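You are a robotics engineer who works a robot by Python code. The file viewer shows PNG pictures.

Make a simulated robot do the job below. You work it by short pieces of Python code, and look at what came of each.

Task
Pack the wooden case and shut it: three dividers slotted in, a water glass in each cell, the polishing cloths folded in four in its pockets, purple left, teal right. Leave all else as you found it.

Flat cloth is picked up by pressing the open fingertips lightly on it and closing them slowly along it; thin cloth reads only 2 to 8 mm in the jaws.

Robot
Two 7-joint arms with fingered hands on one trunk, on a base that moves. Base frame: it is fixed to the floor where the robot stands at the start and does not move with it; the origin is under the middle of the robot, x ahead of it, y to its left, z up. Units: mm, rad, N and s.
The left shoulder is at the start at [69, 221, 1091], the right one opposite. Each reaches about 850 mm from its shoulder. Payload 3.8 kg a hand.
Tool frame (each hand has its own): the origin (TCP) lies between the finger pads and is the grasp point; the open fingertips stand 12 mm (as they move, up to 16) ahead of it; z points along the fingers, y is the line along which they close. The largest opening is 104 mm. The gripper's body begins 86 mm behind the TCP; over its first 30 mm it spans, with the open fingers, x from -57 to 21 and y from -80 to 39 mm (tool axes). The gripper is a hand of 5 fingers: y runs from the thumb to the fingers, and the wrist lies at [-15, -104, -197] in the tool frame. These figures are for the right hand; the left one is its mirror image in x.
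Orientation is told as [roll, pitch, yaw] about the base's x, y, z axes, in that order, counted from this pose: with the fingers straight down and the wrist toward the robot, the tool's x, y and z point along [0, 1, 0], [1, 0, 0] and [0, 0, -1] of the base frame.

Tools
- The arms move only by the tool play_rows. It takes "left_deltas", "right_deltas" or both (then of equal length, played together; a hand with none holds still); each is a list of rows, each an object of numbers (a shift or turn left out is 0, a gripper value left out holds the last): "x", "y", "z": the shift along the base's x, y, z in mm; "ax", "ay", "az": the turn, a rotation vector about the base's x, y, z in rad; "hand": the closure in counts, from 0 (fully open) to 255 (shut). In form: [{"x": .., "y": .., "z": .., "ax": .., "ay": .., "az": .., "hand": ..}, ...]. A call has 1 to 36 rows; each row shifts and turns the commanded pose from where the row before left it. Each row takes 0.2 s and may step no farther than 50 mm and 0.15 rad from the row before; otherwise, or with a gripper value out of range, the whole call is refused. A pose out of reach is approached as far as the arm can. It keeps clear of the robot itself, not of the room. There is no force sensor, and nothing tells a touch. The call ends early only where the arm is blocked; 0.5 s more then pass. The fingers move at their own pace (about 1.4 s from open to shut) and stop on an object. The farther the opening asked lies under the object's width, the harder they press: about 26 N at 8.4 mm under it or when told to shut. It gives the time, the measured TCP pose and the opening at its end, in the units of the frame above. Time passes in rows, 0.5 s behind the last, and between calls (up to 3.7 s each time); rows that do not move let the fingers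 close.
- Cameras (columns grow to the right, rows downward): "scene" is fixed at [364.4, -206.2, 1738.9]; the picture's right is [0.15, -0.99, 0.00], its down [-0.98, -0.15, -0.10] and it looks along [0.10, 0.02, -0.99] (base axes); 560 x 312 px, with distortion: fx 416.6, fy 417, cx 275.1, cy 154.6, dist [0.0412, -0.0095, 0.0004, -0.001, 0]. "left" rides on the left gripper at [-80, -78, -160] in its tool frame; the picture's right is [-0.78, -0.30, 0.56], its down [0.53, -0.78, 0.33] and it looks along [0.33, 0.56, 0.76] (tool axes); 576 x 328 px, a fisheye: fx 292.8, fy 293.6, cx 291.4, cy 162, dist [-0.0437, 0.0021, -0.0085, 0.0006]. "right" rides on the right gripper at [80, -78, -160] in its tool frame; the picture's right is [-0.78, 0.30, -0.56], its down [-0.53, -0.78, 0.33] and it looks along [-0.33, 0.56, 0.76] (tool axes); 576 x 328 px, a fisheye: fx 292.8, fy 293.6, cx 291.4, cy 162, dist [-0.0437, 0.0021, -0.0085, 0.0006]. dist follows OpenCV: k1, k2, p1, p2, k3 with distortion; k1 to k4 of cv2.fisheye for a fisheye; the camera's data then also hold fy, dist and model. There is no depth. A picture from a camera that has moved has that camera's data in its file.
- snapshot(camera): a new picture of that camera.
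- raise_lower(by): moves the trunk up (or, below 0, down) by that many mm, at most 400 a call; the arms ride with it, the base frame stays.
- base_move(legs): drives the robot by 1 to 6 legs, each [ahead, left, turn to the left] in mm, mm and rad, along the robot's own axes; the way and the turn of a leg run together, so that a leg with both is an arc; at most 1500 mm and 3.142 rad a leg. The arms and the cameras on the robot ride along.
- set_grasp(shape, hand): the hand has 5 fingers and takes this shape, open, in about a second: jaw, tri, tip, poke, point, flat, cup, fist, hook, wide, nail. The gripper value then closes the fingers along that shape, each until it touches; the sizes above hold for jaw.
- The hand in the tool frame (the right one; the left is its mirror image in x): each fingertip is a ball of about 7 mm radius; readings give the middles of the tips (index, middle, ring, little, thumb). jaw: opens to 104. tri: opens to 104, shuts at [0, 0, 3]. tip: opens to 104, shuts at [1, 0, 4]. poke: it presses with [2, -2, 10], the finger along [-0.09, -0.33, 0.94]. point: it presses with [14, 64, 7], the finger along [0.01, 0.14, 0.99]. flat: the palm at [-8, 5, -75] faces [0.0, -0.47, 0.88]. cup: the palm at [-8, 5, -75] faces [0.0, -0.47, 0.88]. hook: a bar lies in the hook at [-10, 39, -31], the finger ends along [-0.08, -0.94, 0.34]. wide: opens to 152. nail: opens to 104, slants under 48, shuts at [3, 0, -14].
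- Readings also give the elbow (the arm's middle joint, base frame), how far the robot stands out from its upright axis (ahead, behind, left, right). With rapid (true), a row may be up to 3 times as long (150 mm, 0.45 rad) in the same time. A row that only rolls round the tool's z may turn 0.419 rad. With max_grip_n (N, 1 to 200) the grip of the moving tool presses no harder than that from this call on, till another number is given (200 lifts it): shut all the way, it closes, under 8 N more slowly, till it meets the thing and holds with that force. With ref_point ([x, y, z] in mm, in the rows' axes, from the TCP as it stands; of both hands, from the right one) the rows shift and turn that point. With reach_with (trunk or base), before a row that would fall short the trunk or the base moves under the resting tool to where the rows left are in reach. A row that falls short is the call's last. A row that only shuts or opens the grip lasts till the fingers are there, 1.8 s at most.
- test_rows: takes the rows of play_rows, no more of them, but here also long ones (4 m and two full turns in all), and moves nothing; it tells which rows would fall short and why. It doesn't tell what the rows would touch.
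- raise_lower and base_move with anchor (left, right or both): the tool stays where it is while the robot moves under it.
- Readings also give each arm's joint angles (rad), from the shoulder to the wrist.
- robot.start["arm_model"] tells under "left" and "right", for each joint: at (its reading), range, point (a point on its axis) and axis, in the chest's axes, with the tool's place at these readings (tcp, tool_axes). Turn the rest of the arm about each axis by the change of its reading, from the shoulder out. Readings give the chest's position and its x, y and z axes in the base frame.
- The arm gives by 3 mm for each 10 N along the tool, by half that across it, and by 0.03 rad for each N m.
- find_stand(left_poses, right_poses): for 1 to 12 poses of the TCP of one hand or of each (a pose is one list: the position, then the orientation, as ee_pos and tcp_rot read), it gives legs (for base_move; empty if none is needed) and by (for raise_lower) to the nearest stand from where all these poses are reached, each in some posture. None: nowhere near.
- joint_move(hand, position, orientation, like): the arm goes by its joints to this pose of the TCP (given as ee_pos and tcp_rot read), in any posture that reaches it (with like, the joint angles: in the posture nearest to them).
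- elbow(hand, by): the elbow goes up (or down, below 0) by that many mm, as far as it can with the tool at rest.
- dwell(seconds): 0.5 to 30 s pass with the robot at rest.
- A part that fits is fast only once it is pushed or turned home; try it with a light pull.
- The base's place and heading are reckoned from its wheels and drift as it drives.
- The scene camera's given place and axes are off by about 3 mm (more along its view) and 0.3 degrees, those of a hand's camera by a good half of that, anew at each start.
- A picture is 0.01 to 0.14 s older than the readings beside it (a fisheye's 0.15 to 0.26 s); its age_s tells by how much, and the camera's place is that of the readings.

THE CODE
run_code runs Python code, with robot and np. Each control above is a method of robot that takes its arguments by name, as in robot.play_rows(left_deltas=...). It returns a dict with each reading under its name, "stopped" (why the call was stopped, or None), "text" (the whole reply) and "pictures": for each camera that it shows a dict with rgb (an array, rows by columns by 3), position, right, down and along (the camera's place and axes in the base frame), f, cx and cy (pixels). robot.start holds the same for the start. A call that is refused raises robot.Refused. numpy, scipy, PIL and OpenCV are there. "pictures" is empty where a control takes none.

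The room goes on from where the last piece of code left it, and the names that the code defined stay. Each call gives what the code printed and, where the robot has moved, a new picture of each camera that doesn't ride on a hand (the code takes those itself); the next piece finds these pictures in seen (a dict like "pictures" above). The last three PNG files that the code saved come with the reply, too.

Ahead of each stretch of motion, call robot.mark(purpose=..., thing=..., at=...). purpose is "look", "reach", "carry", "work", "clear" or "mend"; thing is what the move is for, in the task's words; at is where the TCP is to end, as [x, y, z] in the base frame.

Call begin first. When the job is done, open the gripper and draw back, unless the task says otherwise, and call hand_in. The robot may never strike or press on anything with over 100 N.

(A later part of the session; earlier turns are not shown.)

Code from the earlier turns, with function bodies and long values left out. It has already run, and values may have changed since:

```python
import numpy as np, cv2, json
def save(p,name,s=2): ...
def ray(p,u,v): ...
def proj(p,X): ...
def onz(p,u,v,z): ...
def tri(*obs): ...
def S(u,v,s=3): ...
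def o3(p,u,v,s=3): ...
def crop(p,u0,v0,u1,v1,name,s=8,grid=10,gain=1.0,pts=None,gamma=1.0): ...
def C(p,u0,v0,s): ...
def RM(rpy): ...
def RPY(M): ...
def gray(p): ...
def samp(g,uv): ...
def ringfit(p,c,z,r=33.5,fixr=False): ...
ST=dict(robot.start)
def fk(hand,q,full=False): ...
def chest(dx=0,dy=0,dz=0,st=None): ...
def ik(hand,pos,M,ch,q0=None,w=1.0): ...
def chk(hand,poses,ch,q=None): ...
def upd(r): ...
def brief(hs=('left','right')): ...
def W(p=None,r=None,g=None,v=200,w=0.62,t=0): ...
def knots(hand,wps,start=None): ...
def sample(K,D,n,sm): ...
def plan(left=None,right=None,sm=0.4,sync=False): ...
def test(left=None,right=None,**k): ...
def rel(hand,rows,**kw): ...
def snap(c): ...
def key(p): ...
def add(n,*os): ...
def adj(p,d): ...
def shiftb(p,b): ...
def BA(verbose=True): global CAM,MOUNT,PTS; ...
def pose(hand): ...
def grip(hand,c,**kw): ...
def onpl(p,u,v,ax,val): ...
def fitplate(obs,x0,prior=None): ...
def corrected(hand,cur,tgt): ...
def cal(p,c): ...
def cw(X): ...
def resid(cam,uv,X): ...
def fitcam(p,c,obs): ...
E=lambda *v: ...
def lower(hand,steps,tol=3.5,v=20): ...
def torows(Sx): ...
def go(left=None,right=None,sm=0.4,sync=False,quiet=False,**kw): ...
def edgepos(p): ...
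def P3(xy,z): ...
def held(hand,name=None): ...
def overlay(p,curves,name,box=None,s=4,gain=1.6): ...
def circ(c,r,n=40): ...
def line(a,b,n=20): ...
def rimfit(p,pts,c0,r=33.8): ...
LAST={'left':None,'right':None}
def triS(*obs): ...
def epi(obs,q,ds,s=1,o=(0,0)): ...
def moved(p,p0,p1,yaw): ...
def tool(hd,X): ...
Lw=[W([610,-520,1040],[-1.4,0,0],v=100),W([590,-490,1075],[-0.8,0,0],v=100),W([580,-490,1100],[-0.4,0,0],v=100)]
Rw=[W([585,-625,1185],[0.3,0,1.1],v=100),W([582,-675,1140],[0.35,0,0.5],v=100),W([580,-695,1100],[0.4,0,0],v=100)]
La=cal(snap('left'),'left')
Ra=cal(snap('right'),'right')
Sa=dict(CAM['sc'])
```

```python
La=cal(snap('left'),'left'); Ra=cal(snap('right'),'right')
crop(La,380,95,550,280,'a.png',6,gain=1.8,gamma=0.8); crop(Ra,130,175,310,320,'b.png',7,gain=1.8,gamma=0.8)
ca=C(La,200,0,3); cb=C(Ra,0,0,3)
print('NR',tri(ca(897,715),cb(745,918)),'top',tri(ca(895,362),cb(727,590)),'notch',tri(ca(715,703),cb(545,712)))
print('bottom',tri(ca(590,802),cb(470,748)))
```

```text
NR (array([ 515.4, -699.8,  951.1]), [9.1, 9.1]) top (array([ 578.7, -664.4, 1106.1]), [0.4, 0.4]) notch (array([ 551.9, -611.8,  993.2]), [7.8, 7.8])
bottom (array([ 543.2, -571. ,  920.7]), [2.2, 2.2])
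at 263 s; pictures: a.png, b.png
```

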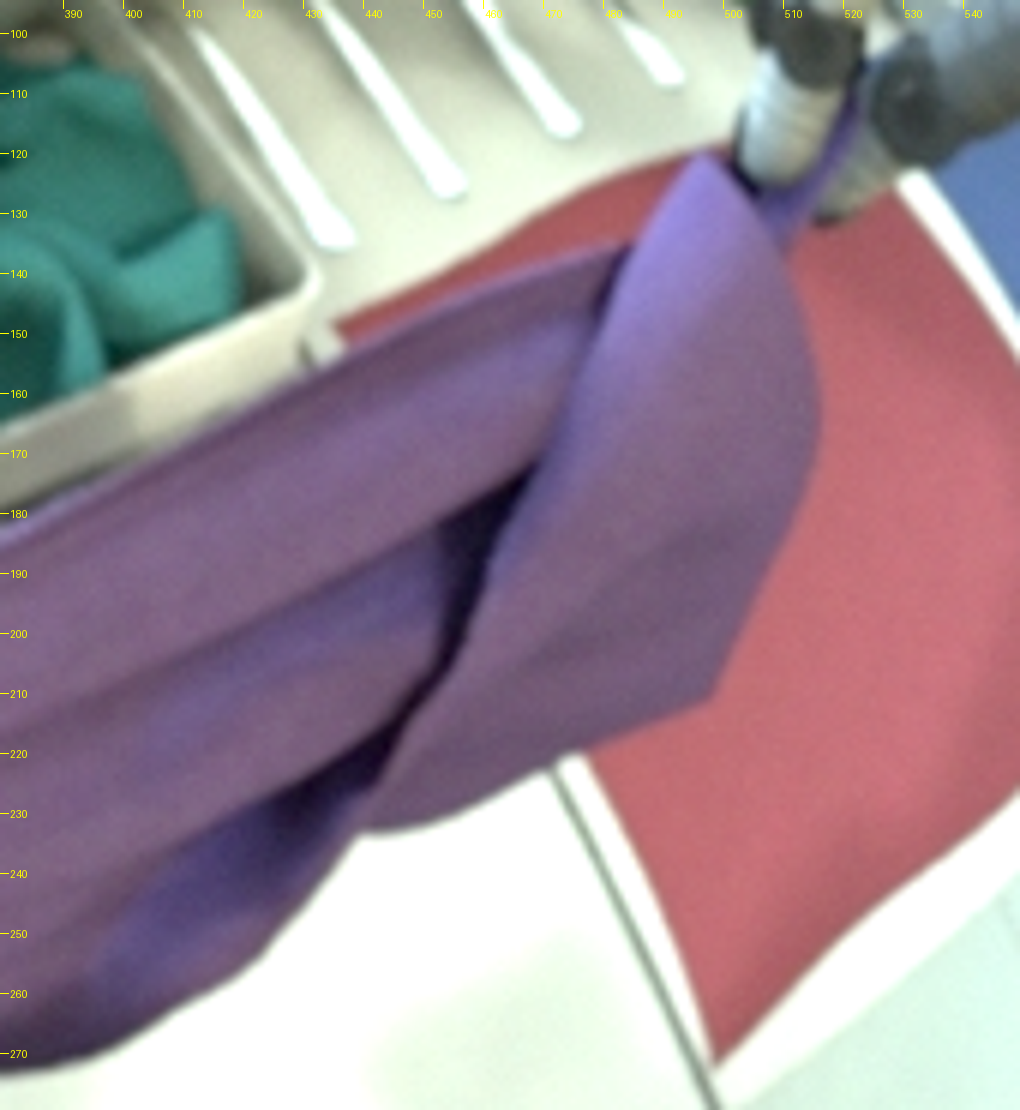

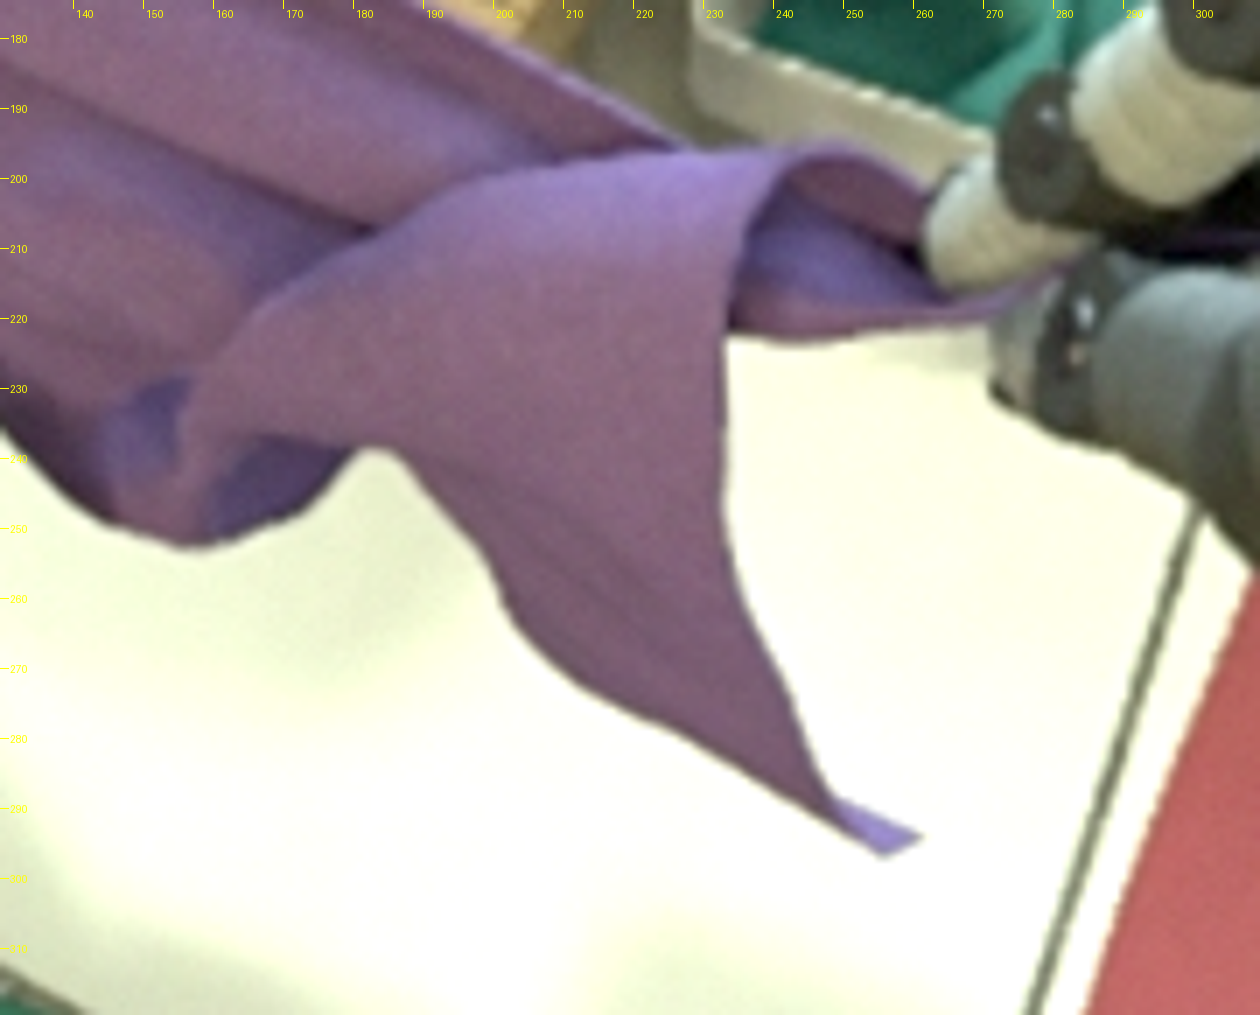

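```python
Lw=[W([588,-505,1185],[-0.4,0,0],v=120),W([590,-510,1200],t=0.5),W([590,-520,1205],t=1.0),W(t=1.6)]
Rw=[W([585,-692,1105],[0.8,0,0],v=120),W([585,-690,1100],[1.0,0,0],150,t=0.5),W([590,-740,1070],[1.4,0,0],t=1.0),W([590,-720,985],[1.9,0,0],t=1.0),W(t=0.6)]
test(left=Lw,right=Rw)
robot.mark(purpose='mend',thing='purple cloth',at=[590,-520,1205])
go(left=Lw,right=Rw)
La=cal(snap('left'),'left'); Ra=cal(snap('right'),'right'); Sa=dict(CAM['sc']); Sa['rgb']=snap('scene')['rgb']
crop(La,200,100,500,328,'a.png',4,gain=1.8,gamma=0.8); crop(Ra,0,80,330,328,'b.png',4,gain=1.8,gamma=0.7); crop(Sa,390,40,560,185,'s.png',7,gain=1.6,gamma=0.8)
```

```text
right hand would fall short: row 15, 16, 17, 18 (row 15: joint 3, 5 at its end (1 is at the shoulder); short by 9.0 mm and 0.052 rad; another posture of the arm reaches the last pose; with reach_with the robot looks for a place from which the rows are in reach)
left fingertips at the last pose, as now bent (base frame): [[594.0, -530.0, 1205.0], [589.0, -511.0, 1197.0], [587.0, -472.0, 1256.0], [586.0, -459.0, 1256.0], [586.0, -521.0, 1202.0]]
right fingertips at the last pose, as now bent (base frame): [[591.0, -718.0, 996.0], [592.0, -712.0, 979.0], [586.0, -772.0, 941.0], [585.0, -773.0, 928.0], [585.0, -716.0, 986.0]]
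left [589.7, -520.1, 1204.1] [-0.399, -0.003, 0.001] w 0.0 q [2.0, 0.43, -0.91, 1.76, 1.33, -1.78, 1.39] el [451.8, -181.0, 1166.7]
right [588.8, -730.9, 1038.6] [1.584, 0.003, 0.002] w 42.7 q [2.66, 1.86, -2.54, 2.08, 2.88, -0.59, 0.03] el [165.4, -1009.7, 1023.5]
t 266.8 stopped None chest [148.9, -503.2, 1097.8]
at 267 s; pictures: scene, a.png, b.png, s.png
```

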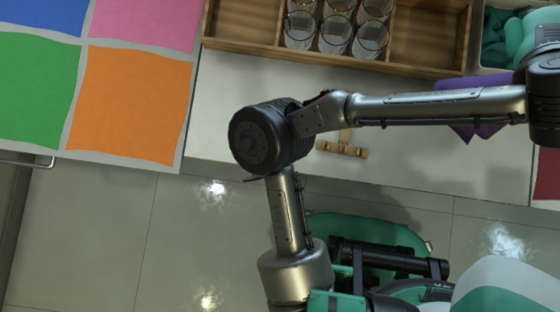

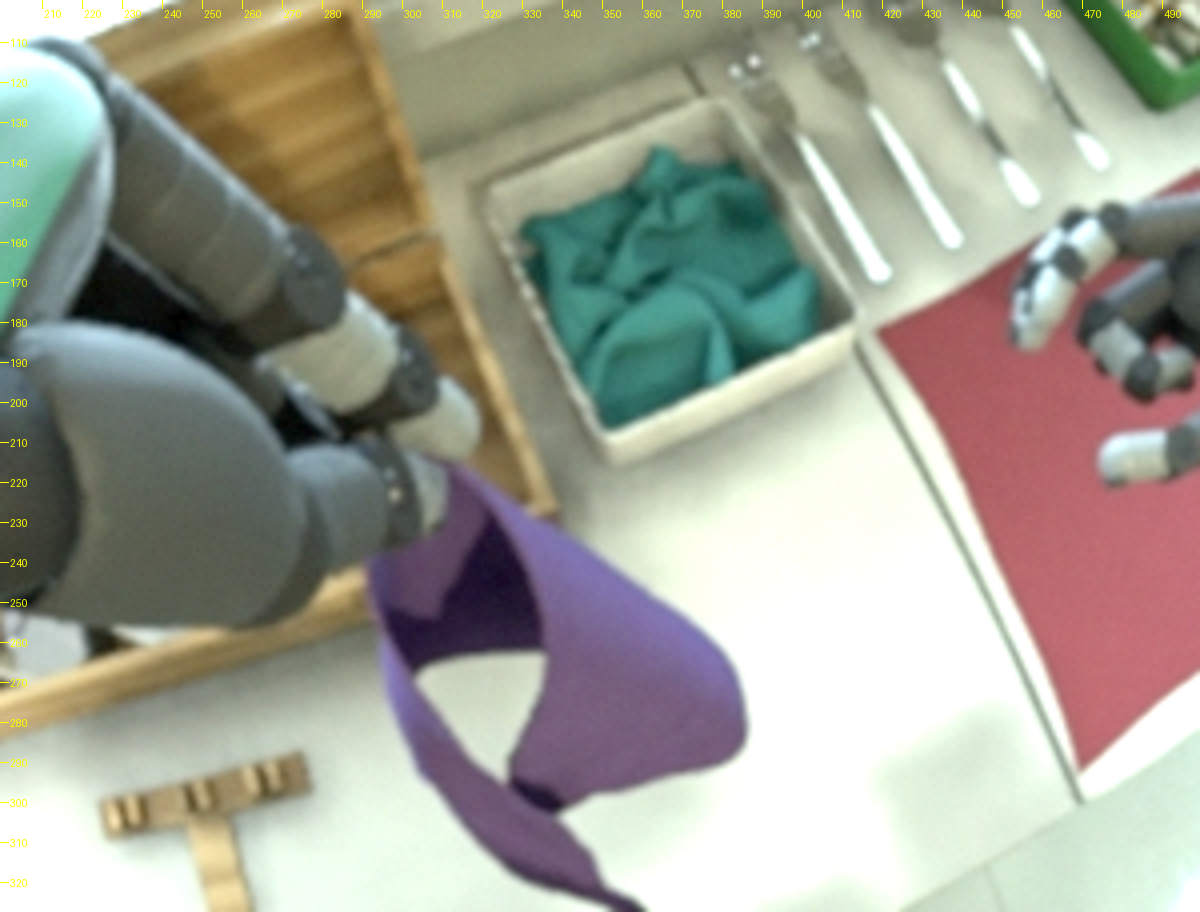

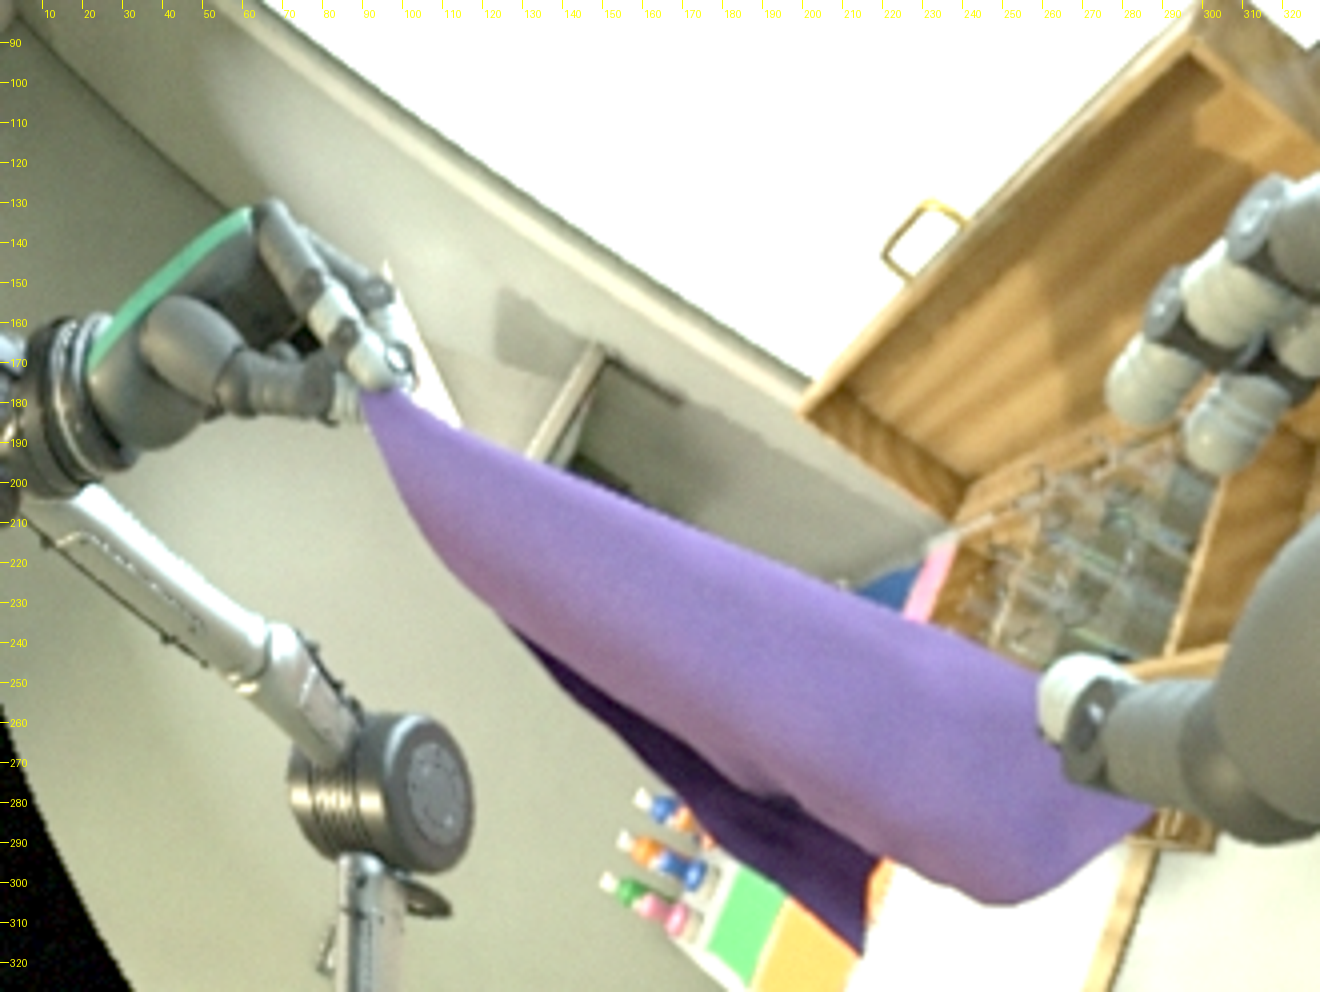

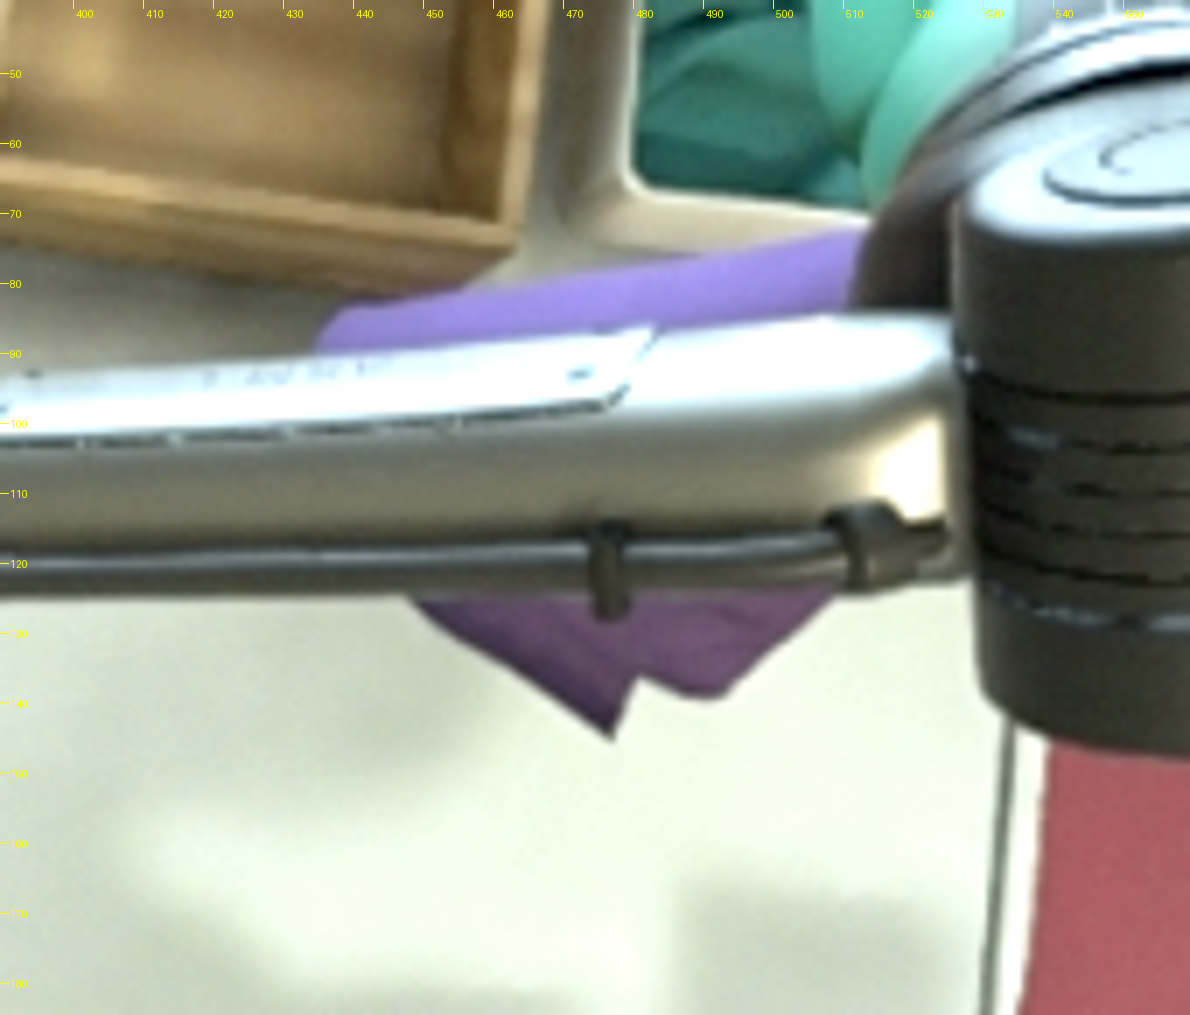

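```python
LAST['right']=None
La=cal(snap('left'),'left'); Ra=cal(snap('right'),'right'); Sa=dict(CAM['sc']); Sa['rgb']=snap('scene')['rgb']
crop(La,275,200,405,328,'a.png',8,gain=1.8,gamma=0.8); crop(Ra,80,160,310,328,'b.png',5,gain=1.8,gamma=0.7); crop(Sa,420,60,540,160,'s.png',8,gain=1.6,gamma=0.8)
```

```text
at 271 s; pictures: a.png, b.png, s.png
```

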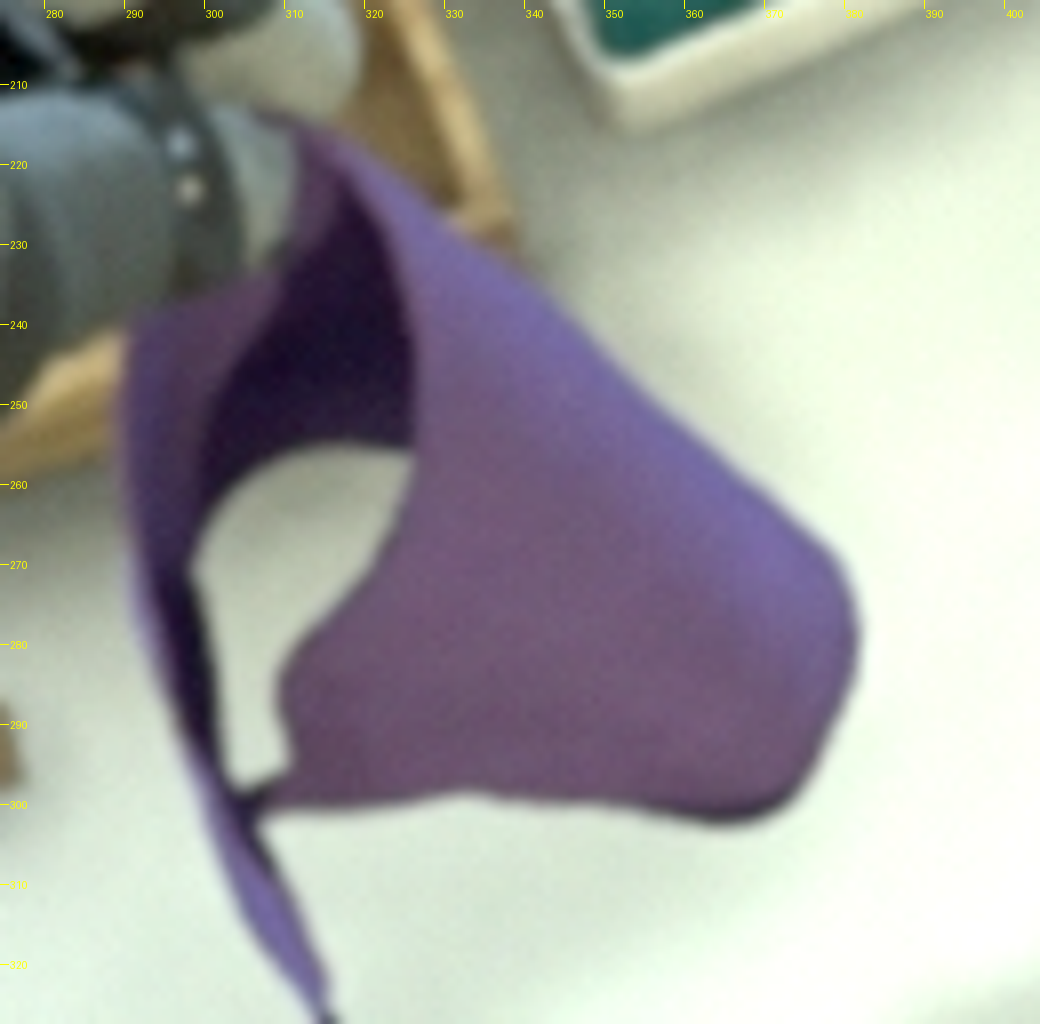

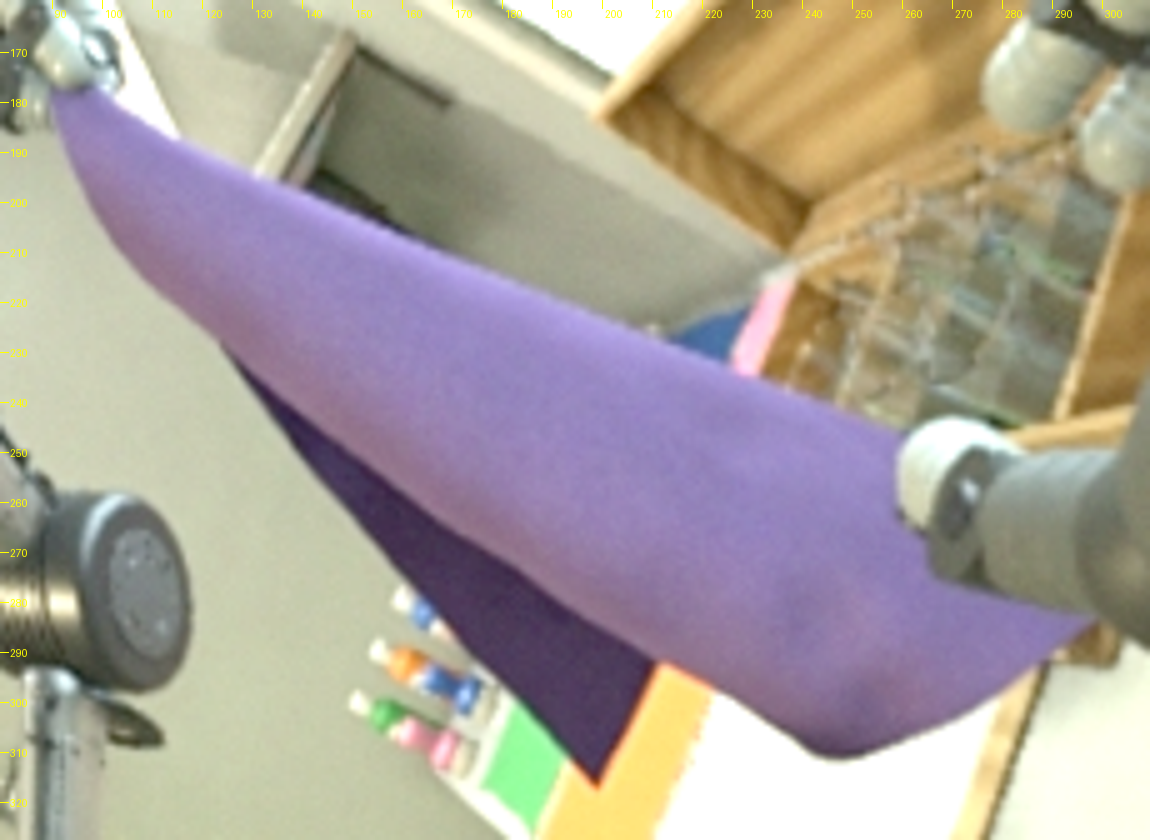

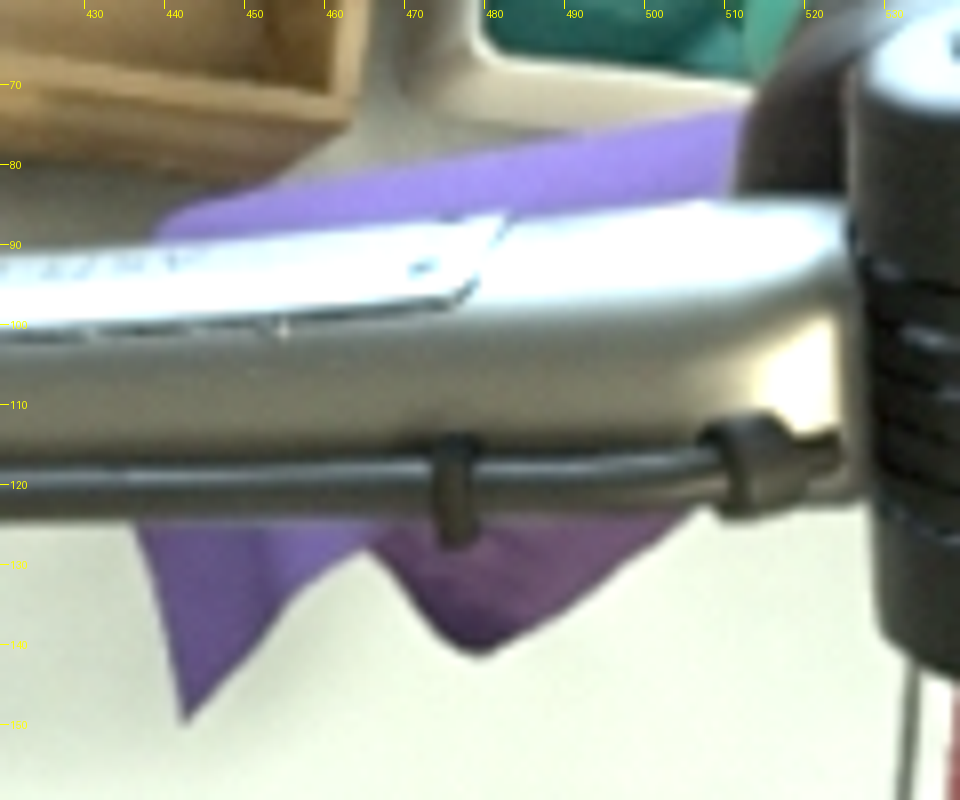

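```python
ca=C(La,275,200,8); cb=C(Ra,80,160,5); c=C(Sa,420,60,8)
print('NL',triS(cb(598,788),c(185,724)))
print('bulge',triS(cb(840,758),c(480,656)),tri(cb(840,758),ca(740,825)))
P0=np.array(ST['left_ee_pos'])+[0,-2,-4]
def ond(obs,P,dist):
    o,d=ray(*obs); b=d@(o-P); cc=(o-P)@(o-P)-dist**2; t=-b+np.sqrt(max(b*b-cc,0)); return (o+d*t).round(0)
print('FR',[ond(ca(240,805),P0,d) for d in (220,235)])
for uv,d in [((350,798),238),((470,792),243),((600,805),250),((740,825),262),((855,660),280),((800,530),300),((400,448),300),((300,445),290),((192,570),265),((225,780),245)]: print(uv,ond(ca(*uv),P0,d))
for uv,d in [((345,175),25),((410,330),60),((412,455),100),((360,580),140),((278,680),180),((290,765),210)]: print('edge',uv,ond(ca(*uv),P0,d))
```

```text
NL (array([ 495.5, -482.6,  989.4]), [1.0, 1.0])
bulge (array([ 527.6, -559.4,  958.4]), [1.7, 1.7]) (array([ 528.7, -555.4,  956.9]), [0.7, 0.7])
FR [array([ 561., -478.,  987.]), array([ 563., -475.,  971.])]
(350, 798) [ 558. -493.  966.]
(470, 792) [ 552. -513.  960.]
(600, 805) [ 541. -534.  955.]
(740, 825) [ 528. -556.  948.]
(855, 660) [ 550. -588.  931.]
(800, 530) [ 582. -591.  908.]
(400, 448) [ 632. -522.  903.]
(300, 445) [ 638. -503.  915.]
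(192, 570) [ 614. -477.  940.]
(225, 780) [ 569. -473.  961.]
edge (345, 175) [ 590. -533. 1177.]
edge (410, 330) [ 584. -533. 1141.]
edge (412, 455) [ 581. -528. 1101.]
edge (360, 580) [ 576. -514. 1061.]
edge (278, 680) [ 573. -495. 1023.]
edge (290, 765) [ 564. -489.  994.]
at 271 s; pictures: none, as the robot has not moved
```

```python
ch=chest()
chk('left',[[620,-500,1210,-0.4,0,0.5],[650,-480,1220,-0.4,0,0.9],[650,-480,1220,-0.4,0,1.2],[650,-480,1220,-0.4,-0.2,1.2],[600,-480,1100,-0.4,0,1.0],[520,-480,1040,-0.4,0,1.0],[620,-480,920,-0.4,0,1.0],[520,-480,805,-0.4,0,1.0]],ch)
qg=np.array([0.15,0.29,0.05,1.8,2.28,-0.83,0.19])
q1=chk('right',[[570,-640,975,1.9,0,-0.2]],ch,qg)
chk('right',[[585,-560,1005,1.9,0,-0.2]],ch,q1)
q0=np.array(ST['right_joint angles'])
for t in np.linspace(0,1,11):
    q=q0+(q1-q0)*t; o=fk('right',q,True)
    print(round(t,1),(ch[1]@o[0]+ch[0]).round(0),'wrist',(ch[1]@o[2][5]+ch[0]).round(0),'el',(ch[1]@o[2][3]+ch[0]).round(0))
```

```text
left [620.0, -500.0, 1210.0, -0.4, 0.0, 0.5] err 0.0 0.0 marg 0.36 [ 2.5   0.47 -1.5   1.67  1.55 -1.65  1.83] [ 391. -176. 1272.]
left [650.0, -480.0, 1220.0, -0.4, 0.0, 0.9] err 0.0 0.0 marg 0.26 [ 2.66  0.31 -1.73  1.47  1.63 -1.74  2.06] [ 374. -221. 1307.]
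left [650.0, -480.0, 1220.0, -0.4, 0.0, 1.2] err 0.0 0.0 marg 0.18 [ 2.75  0.14 -1.89  1.31  1.77 -1.83  2.26] [ 361. -269. 1326.]
left [650.0, -480.0, 1220.0, -0.4, -0.2, 1.2] err 0.0 0.0 marg 0.15 [ 2.79  0.06 -1.95  1.34  1.69 -1.86  2.23] [ 353. -291. 1331.]
left [600.0, -480.0, 1100.0, -0.4, 0.0, 1.0] err 0.0 0.0 marg 0.31 [ 2.62  0.37 -1.81  1.89  1.64 -1.69  2.5 ] [ 381. -202. 1295.]
left [520.0, -480.0, 1040.0, -0.4, 0.0, 1.0] err 0.0 0.0 marg 0.2 [ 2.64  0.38 -1.79  2.2   1.7  -1.68  2.81] [ 376. -200. 1299.]
left [620.0, -480.0, 920.0, -0.4, 0.0, 1.0] err 0.0 0.0 marg 0.24 [ 2.17  0.36 -1.9   2.01  1.2  -1.66  2.76] [ 453. -205. 1188.]
left [520.0, -480.0, 805.0, -0.4, 0.0, 1.0] err 0.0 0.0 marg 0.0 [ 1.67  0.35 -1.86  2.23  0.8  -1.95  3.  ] [ 469. -208. 1051.]
right [570.0, -640.0, 975.0, 1.9, 0.0, -0.2] err 0.0 0.0 marg 0.25 [-0.17  0.28  0.16  2.26  1.9  -0.61  0.4 ] [ 112. -808.  819.]
right [585.0, -560.0, 1005.0, 1.9, 0.0, -0.2] err 0.0 0.0 marg 0.2 [-0.03  0.22 -0.09  2.31  1.43 -0.47  0.73] [ 148. -787.  806.]
0.0 [ 589. -731. 1038.] wrist [ 485. -928. 1021.] el [  165. -1009.  1022.]
0.1 [ 582. -702. 1018.] wrist [ 497. -908. 1045.] el [  187. -1017.  1065.]
0.2 [ 569. -653.  996.] wrist [ 516. -862. 1055.] el [  226. -1015.  1089.]
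0.3 [ 546. -593.  978.] wrist [ 529. -804. 1050.] el [  272. -1006.  1088.]
0.4 [ 514. -531.  973.] wrist [ 532. -744. 1039.] el [ 312. -989. 1062.]
0.5 [ 484. -480.  986.] wrist [ 525. -696. 1028.] el [ 336. -966. 1016.]
0.6 [ 467. -451. 1015.] wrist [ 515. -669. 1020.] el [ 337. -940.  958.]
0.7 [ 475. -450. 1046.] wrist [ 507. -668. 1008.] el [ 312. -910.  899.]
0.8 [ 507. -482. 1060.] wrist [ 498. -693.  986.] el [ 262. -878.  851.]
0.9 [ 548. -547. 1038.] wrist [ 478. -739.  946.] el [ 192. -844.  822.]
1.0 [ 570. -640.  975.] wrist [ 432. -797.  897.] el [ 112. -808.  819.]
at 271 s; pictures: none, as the robot has not moved
```

```python
test(right=[W([590,-660,1020],[1.55,0,-0.1]),W([585,-560,1005],[1.6,0,-0.2])])
test(right=[W([590,-660,1020],[1.55,0,-0.1]),W([585,-560,1005],[1.6,0,-0.2]),W([590,-650,1060],[0.8,0,0]),W([560,-700,1060],[0.2,0,0]),W([520,-700,1030]),W([630,-700,920]),W([520,-700,805])])
def jpath(hand,q1,n=9):
    q0=np.array(ST[hand+'_joint angles'])
    for t in np.linspace(0,1,n):
        q=q0+(q1-q0)*t; o=fk(hand,q,True)
        print(round(t,2),(ch[1]@o[0]+ch[0]).round(0),'wrist',(ch[1]@o[2][5]+ch[0]).round(0),'el',(ch[1]@o[2][3]+ch[0]).round(0))
for tg,qs in [([600,-740,1020,1.6,0,0],[0.2,1.1,0.1,2.05,2.3,-0.9,0.3]),([600,-700,1010,1.6,0,-0.1],[0.9,1.1,-0.6,2.05,2.3,-0.7,0.3])]:
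    q1=chk('right',[tg],ch,np.array(qs)); jpath('right',q1)
```

```text
right hand would fall short: row 2, 3, 4, 5, 6 (row 2: joint 3, 5 at its end (1 is at the shoulder); short by 9.0 mm and 0.017 rad; another posture of the arm reaches the last pose; with reach_with the robot looks for a place from which the rows are in reach)
right fingertips at the last pose, as now bent (base frame): [[613.0, -563.0, 1014.0], [613.0, -564.0, 996.0], [567.0, -613.0, 978.0], [564.0, -619.0, 966.0], [557.0, -552.0, 1005.0]]
right hand would fall short: row 2, 3, 4, 5 (row 2: joint 3, 5 at its end (1 is at the shoulder); short by 11.0 mm and 0.017 rad; the last pose is in reach with the trunk moved by 50.0 mm; with reach_with the robot looks for a place from which the rows are in reach)
right fingertips at the last pose, as now bent (base frame): [[547.0, -692.0, 803.0], [547.0, -710.0, 801.0], [512.0, -737.0, 854.0], [511.0, -750.0, 858.0], [490.0, -701.0, 802.0]]
right [600.0, -740.0, 1020.0, 1.6, 0.0, 0.0] err 0.0 0.0 marg 0.51 [ 0.1   0.7   0.38  2.01  2.05 -0.97  0.57] [ 192. -921.  872.]
0.0 [ 589. -731. 1038.] wrist [ 485. -928. 1021.] el [  165. -1009.  1022.]
0.12 [ 585. -717. 1038.] wrist [ 498. -922. 1063.] el [  183. -1017.  1066.]
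0.25 [ 580. -678. 1036.] wrist [ 522. -887. 1092.] el [  219. -1016.  1090.]
0.38 [ 570. -629. 1037.] wrist [ 543. -840. 1105.] el [  260. -1009.  1088.]
0.5 [ 559. -586. 1045.] wrist [ 555. -801. 1107.] el [ 294. -996. 1061.]
0.62 [ 555. -567. 1061.] wrist [ 561. -787. 1102.] el [ 309. -981. 1014.]
0.75 [ 567. -583. 1073.] wrist [ 559. -807. 1085.] el [ 298. -963.  959.]
0.88 [ 590. -642. 1064.] wrist [ 543. -860. 1050.] el [ 258. -943.  907.]
1.0 [ 600. -740. 1020.] wrist [ 496. -937.  999.] el [ 192. -921.  872.]
right [600.0, -700.0, 1010.0, 1.6, 0.0, -0.1] err 0.0 0.0 marg 0.35 [-0.03  0.76  0.31  2.16  1.97 -0.69  0.62] [ 168. -931.  883.]
0.0 [ 589. -731. 1038.] wrist [ 485. -928. 1021.] el [  165. -1009.  1022.]
0.12 [ 585. -714. 1029.] wrist [ 494. -917. 1055.] el [  181. -1016.  1065.]
0.25 [ 579. -673. 1019.] wrist [ 514. -880. 1075.] el [  215. -1016.  1088.]
0.38 [ 568. -621. 1013.] wrist [ 530. -831. 1080.] el [  254. -1010.  1085.]
0.5 [ 554. -573. 1017.] wrist [ 538. -789. 1076.] el [ 286. -999. 1057.]
0.62 [ 548. -547. 1032.] wrist [ 538. -768. 1067.] el [ 297. -985. 1010.]
0.75 [ 559. -556. 1047.] wrist [ 533. -778. 1052.] el [ 281. -969.  957.]
0.88 [ 583. -608. 1044.] wrist [ 516. -820. 1025.] el [ 237. -951.  910.]
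1.0 [ 600. -700. 1010.] wrist [ 476. -885.  989.] el [ 168. -931.  883.]
at 275 s; pictures: scene
```

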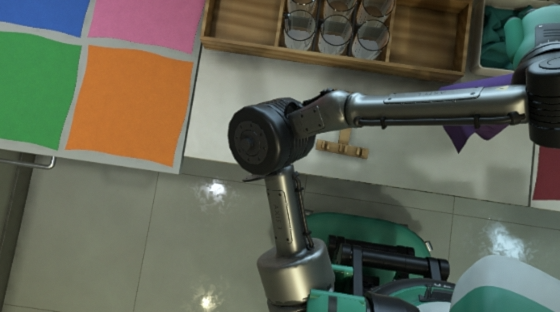

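```python
for path in ([W([620,-690,1040],[1.2,0,0]),W([600,-630,1015],[1.45,0,-0.15]),W([590,-560,1005],[1.6,0,-0.2])],
             [W([640,-700,1045],[1.35,0,0.15]),W([620,-640,1015],[1.5,0,0]),W([600,-560,1005],[1.7,0,-0.2])],
             [W([650,-720,1050],[1.5,0,0.1]),W([620,-640,1015],[1.6,0,0]),W([600,-560,1005],[1.8,0,-0.2])]):
    test(right=path)
La=cal(snap('left'),'left'); Ra=cal(snap('right'),'right')
crop(La,275,200,405,328,'a.png',6,gain=1.8,gamma=0.8); crop(Ra,80,160,310,328,'b.png',4,gain=1.8,gamma=0.7)
```

```text
right hand would fall short: row 7, 8, 9, 10 (row 7: joint 3, 5 at its end (1 is at the shoulder); short by 10.0 mm and 0.035 rad; another posture of the arm reaches the last pose; with reach_with the robot looks for a place from which the rows are in reach)
right fingertips at the last pose, as now bent (base frame): [[618.0, -564.0, 1014.0], [618.0, -564.0, 996.0], [572.0, -613.0, 978.0], [569.0, -619.0, 966.0], [562.0, -553.0, 1005.0]]
right hand would fall short: row 2, 3, 4, 5, 6, 7, 8, 9 (row 2: joint 3, 5 at its end (1 is at the shoulder); short by 19.0 mm and 0.087 rad; another posture of the arm reaches the last pose; with reach_with the robot looks for a place from which the rows are in reach)
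right fingertips at the last pose, as now bent (base frame): [[627.0, -564.0, 1015.0], [628.0, -563.0, 997.0], [582.0, -610.0, 973.0], [580.0, -615.0, 960.0], [572.0, -553.0, 1005.0]]
right hand would fall short: row 1, 2, 3, 4, 5, 6, 7, 8, 9 (row 1: joint 3, 5 at its end (1 is at the shoulder); short by 8.0 mm and 0.017 rad; another posture of the arm reaches the last pose; with reach_with the robot looks for a place from which the rows are in reach)
right fingertips at the last pose, as now bent (base frame): [[627.0, -565.0, 1015.0], [628.0, -562.0, 997.0], [583.0, -607.0, 968.0], [581.0, -611.0, 955.0], [572.0, -553.0, 1006.0]]
at 279 s; pictures: scene, a.png, b.png
```

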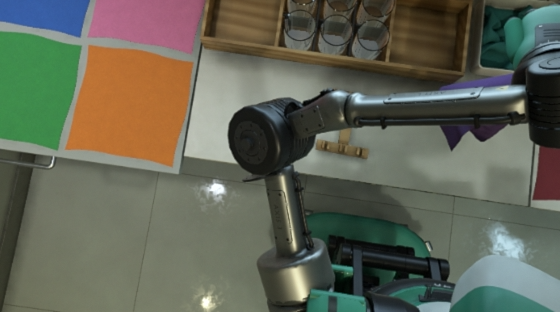

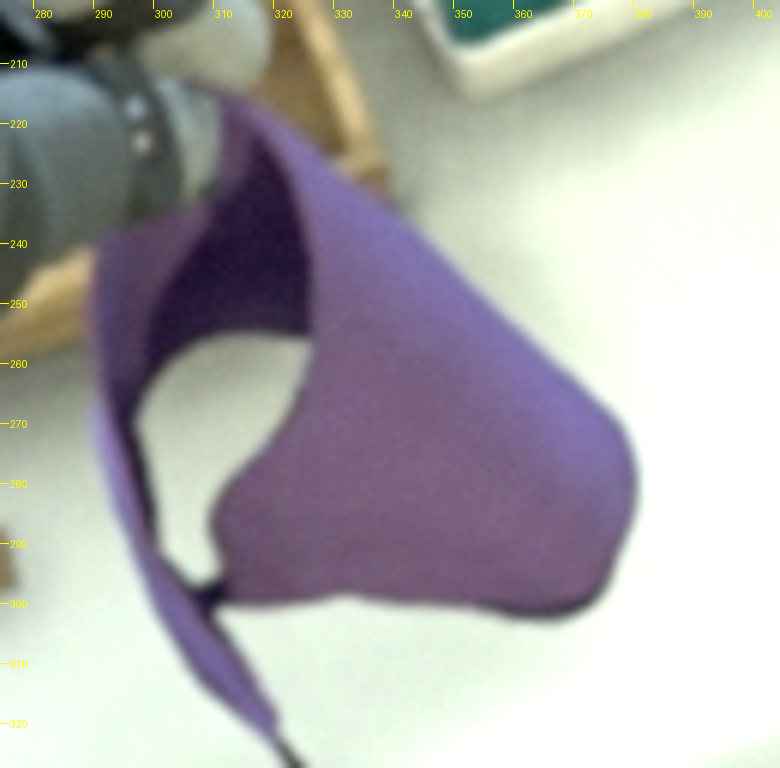

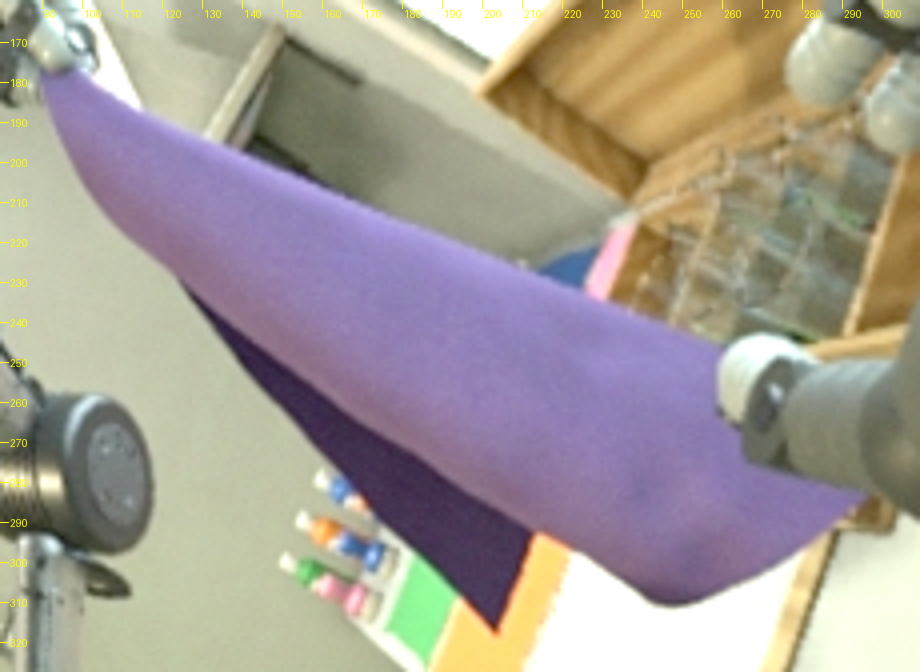

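```python
robot.mark(purpose='mend',thing='purple cloth',at=[655,-470,1220])
go(left=[W([655,-470,1220],[-0.4,0,1.1],w=0.5)],sm=0.8)
q1=chk('right',[[600,-740,1015,1.6,0,0]],chest(),np.array([0.2,1.1,0.1,2.05,2.3,-0.9,0.3]))
r=upd(robot.joint_move(hand='right',position=[600,-740,1015],orientation=[1.6,0,0],like=[float(x) for x in q1])); LAST['right']=None; brief()
La=cal(snap('left'),'left'); Ra=cal(snap('right'),'right'); Sa=dict(CAM['sc']); Sa['rgb']=snap('scene')['rgb']
crop(La,255,180,425,328,'a.png',6,gain=1.8,gamma=0.8); crop(Ra,60,100,330,328,'b.png',4,gain=1.8,gamma=0.7); crop(Sa,410,0,560,130,'s.png',7,gain=1.6,gamma=0.8)
```

```text
left [655.3, -469.0, 1220.4] [-0.399, 0.006, 1.098] w 0.0 q [2.61, 0.25, -1.7, 1.38, 1.59, -1.88, 2.19] el [381.4, -237.9, 1304.9]
t 282.6 stopped None chest [148.3, -503.7, 1099.9]
right [600.0, -740.0, 1015.0, 1.6, 0.0, 0.0] err 0.0 0.0 marg 0.51 [ 0.09  0.69  0.38  2.    2.05 -0.98  0.55] [ 190. -919.  872.]
left [655.4, -469.1, 1220.0] [-0.399, 0.005, 1.099] w 0.0 q [2.61, 0.24, -1.7, 1.38, 1.59, -1.89, 2.19] el [387.2, -240.9, 1303.5]
right [601.1, -739.5, 1014.3] [1.597, 0.003, -0.002] w 42.7 q [-0.08, 1.0, 0.33, 2.0, 2.42, -0.74, 0.32] el [171.6, -976.0, 938.8]
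t 288.0 stopped None chest [147.3, -503.1, 1098.0]
at 288 s; pictures: scene, a.png, b.png, s.png
```

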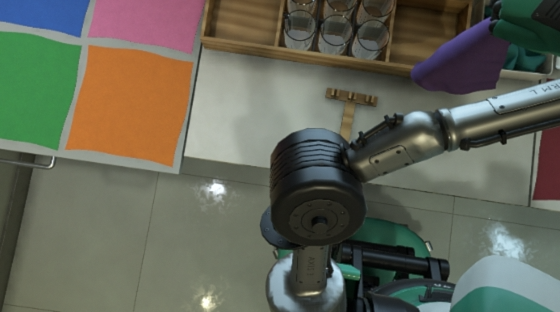

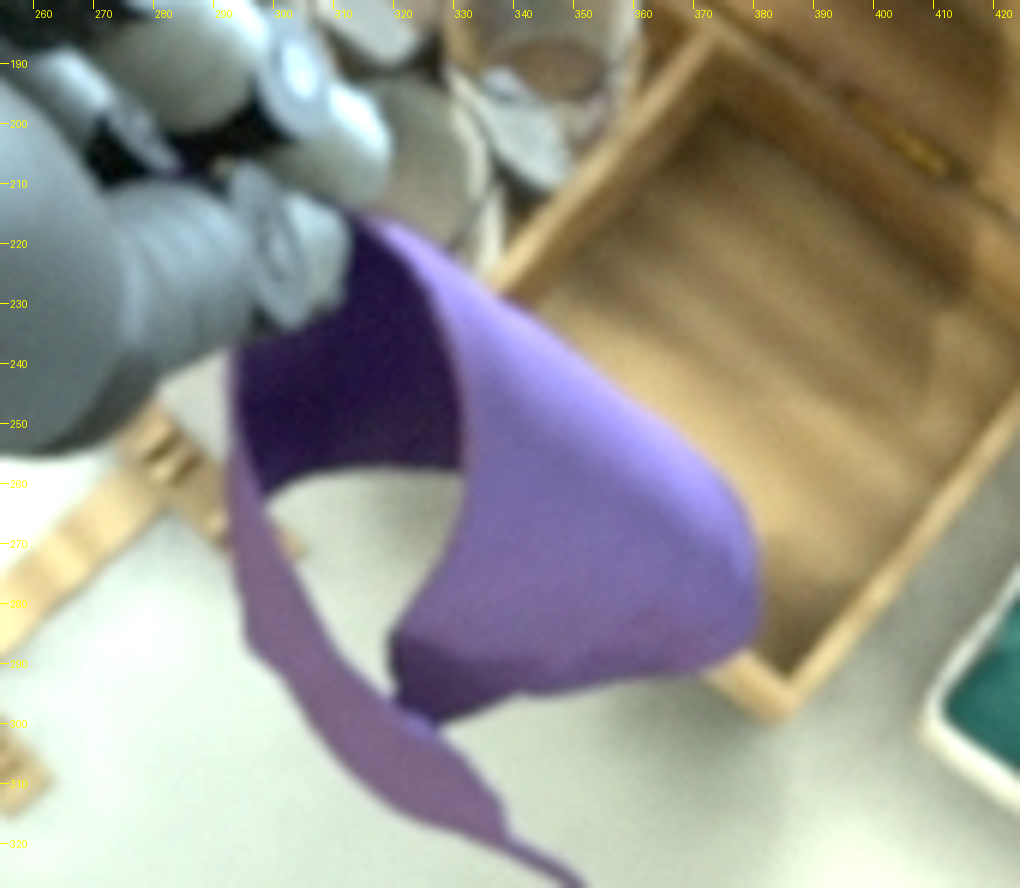

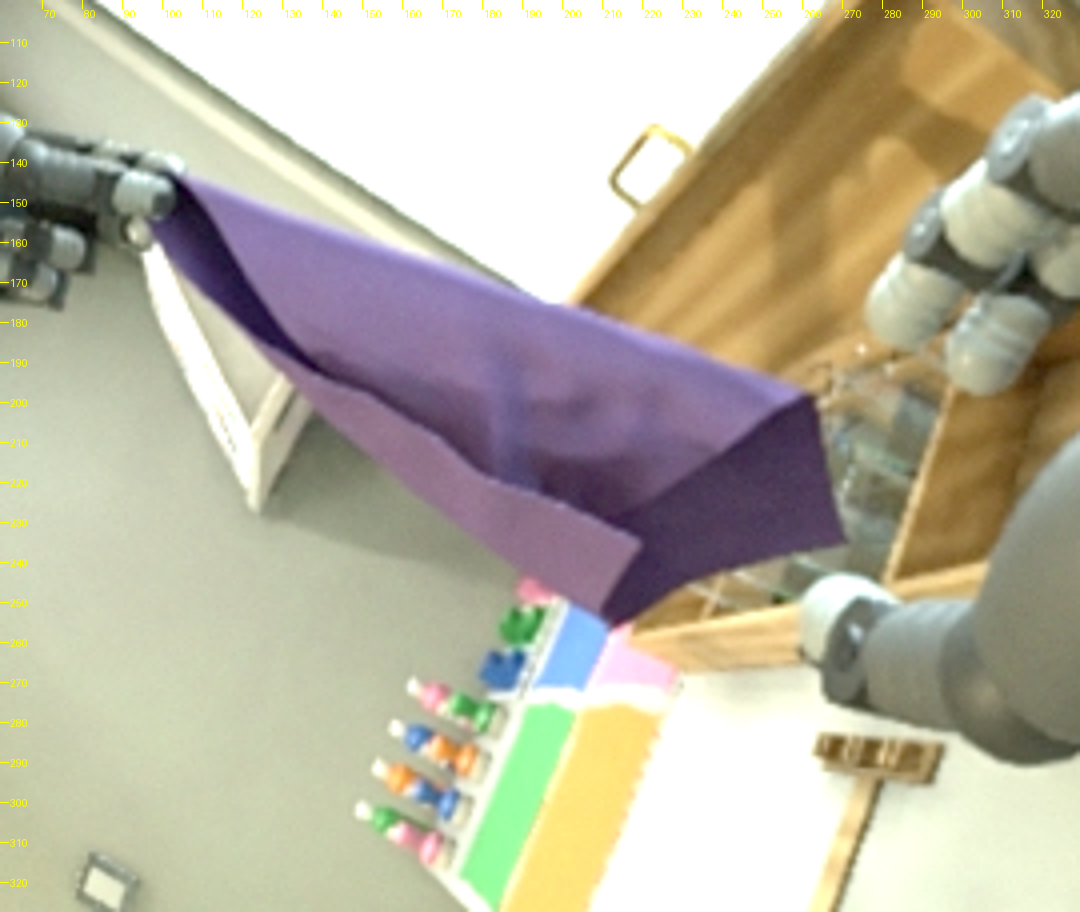

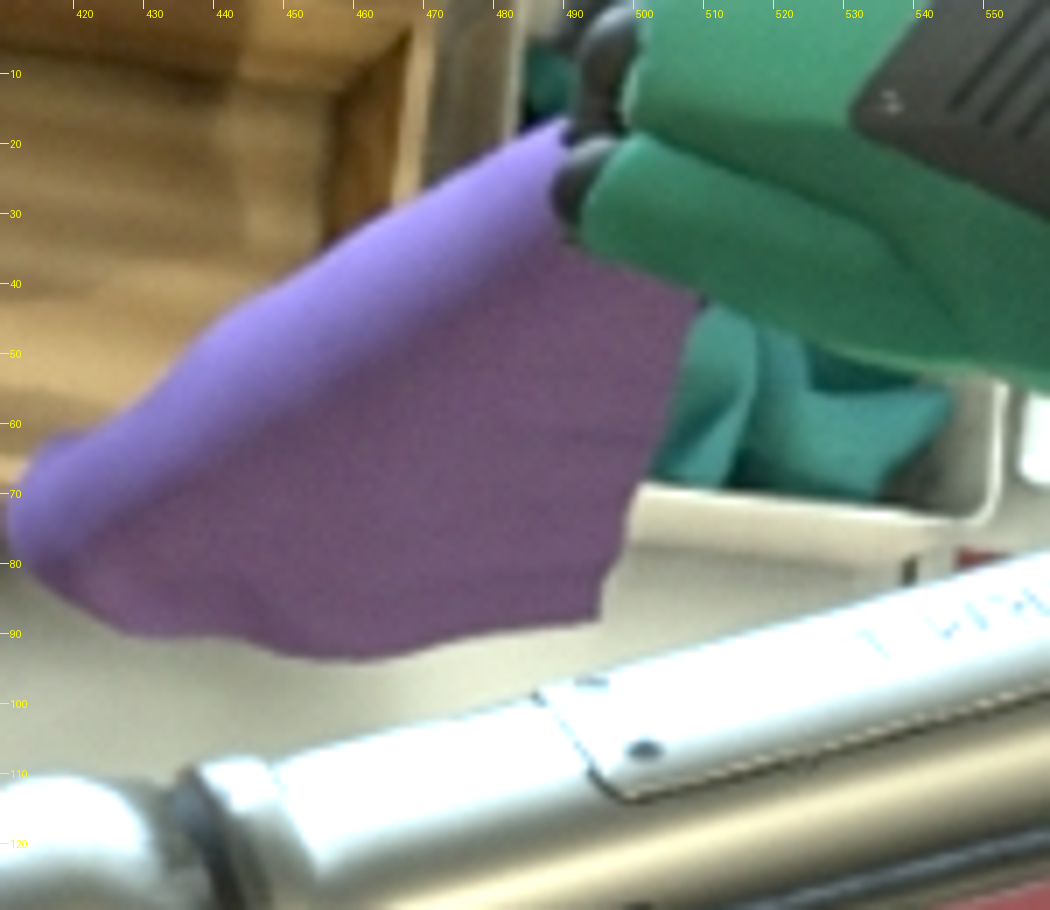

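```python
La=cal(snap('left'),'left'); Ra2=cal(snap('right'),'right'); Sb=dict(CAM['sc']); Sb['rgb']=snap('scene')['rgb']
cb=C(Ra,60,100,4); c=C(Sa,410,0,7)
X,e=triS(cb(642,543),c(598,620)); print('NL',X,e)
print('edge up',triS(cb(495,482),c(640,485)),'second edge',triS(cb(603,615),c(360,660)))
crop(Ra2,60,100,330,328,'b.png',4,gain=1.8,gamma=0.7); crop(Sb,410,0,560,130,'s.png',7,gain=1.6,gamma=0.8)
```

```text
NL [ 616.  -555.6 1003.4] [0.0, 0.0]
edge up (array([ 623.5, -534.2, 1054.5]), [8.5, 8.5]) second edge (array([ 600.1, -502.1,  992.9]), [0.3, 0.3])
at 288 s; pictures: b.png, s.png
```

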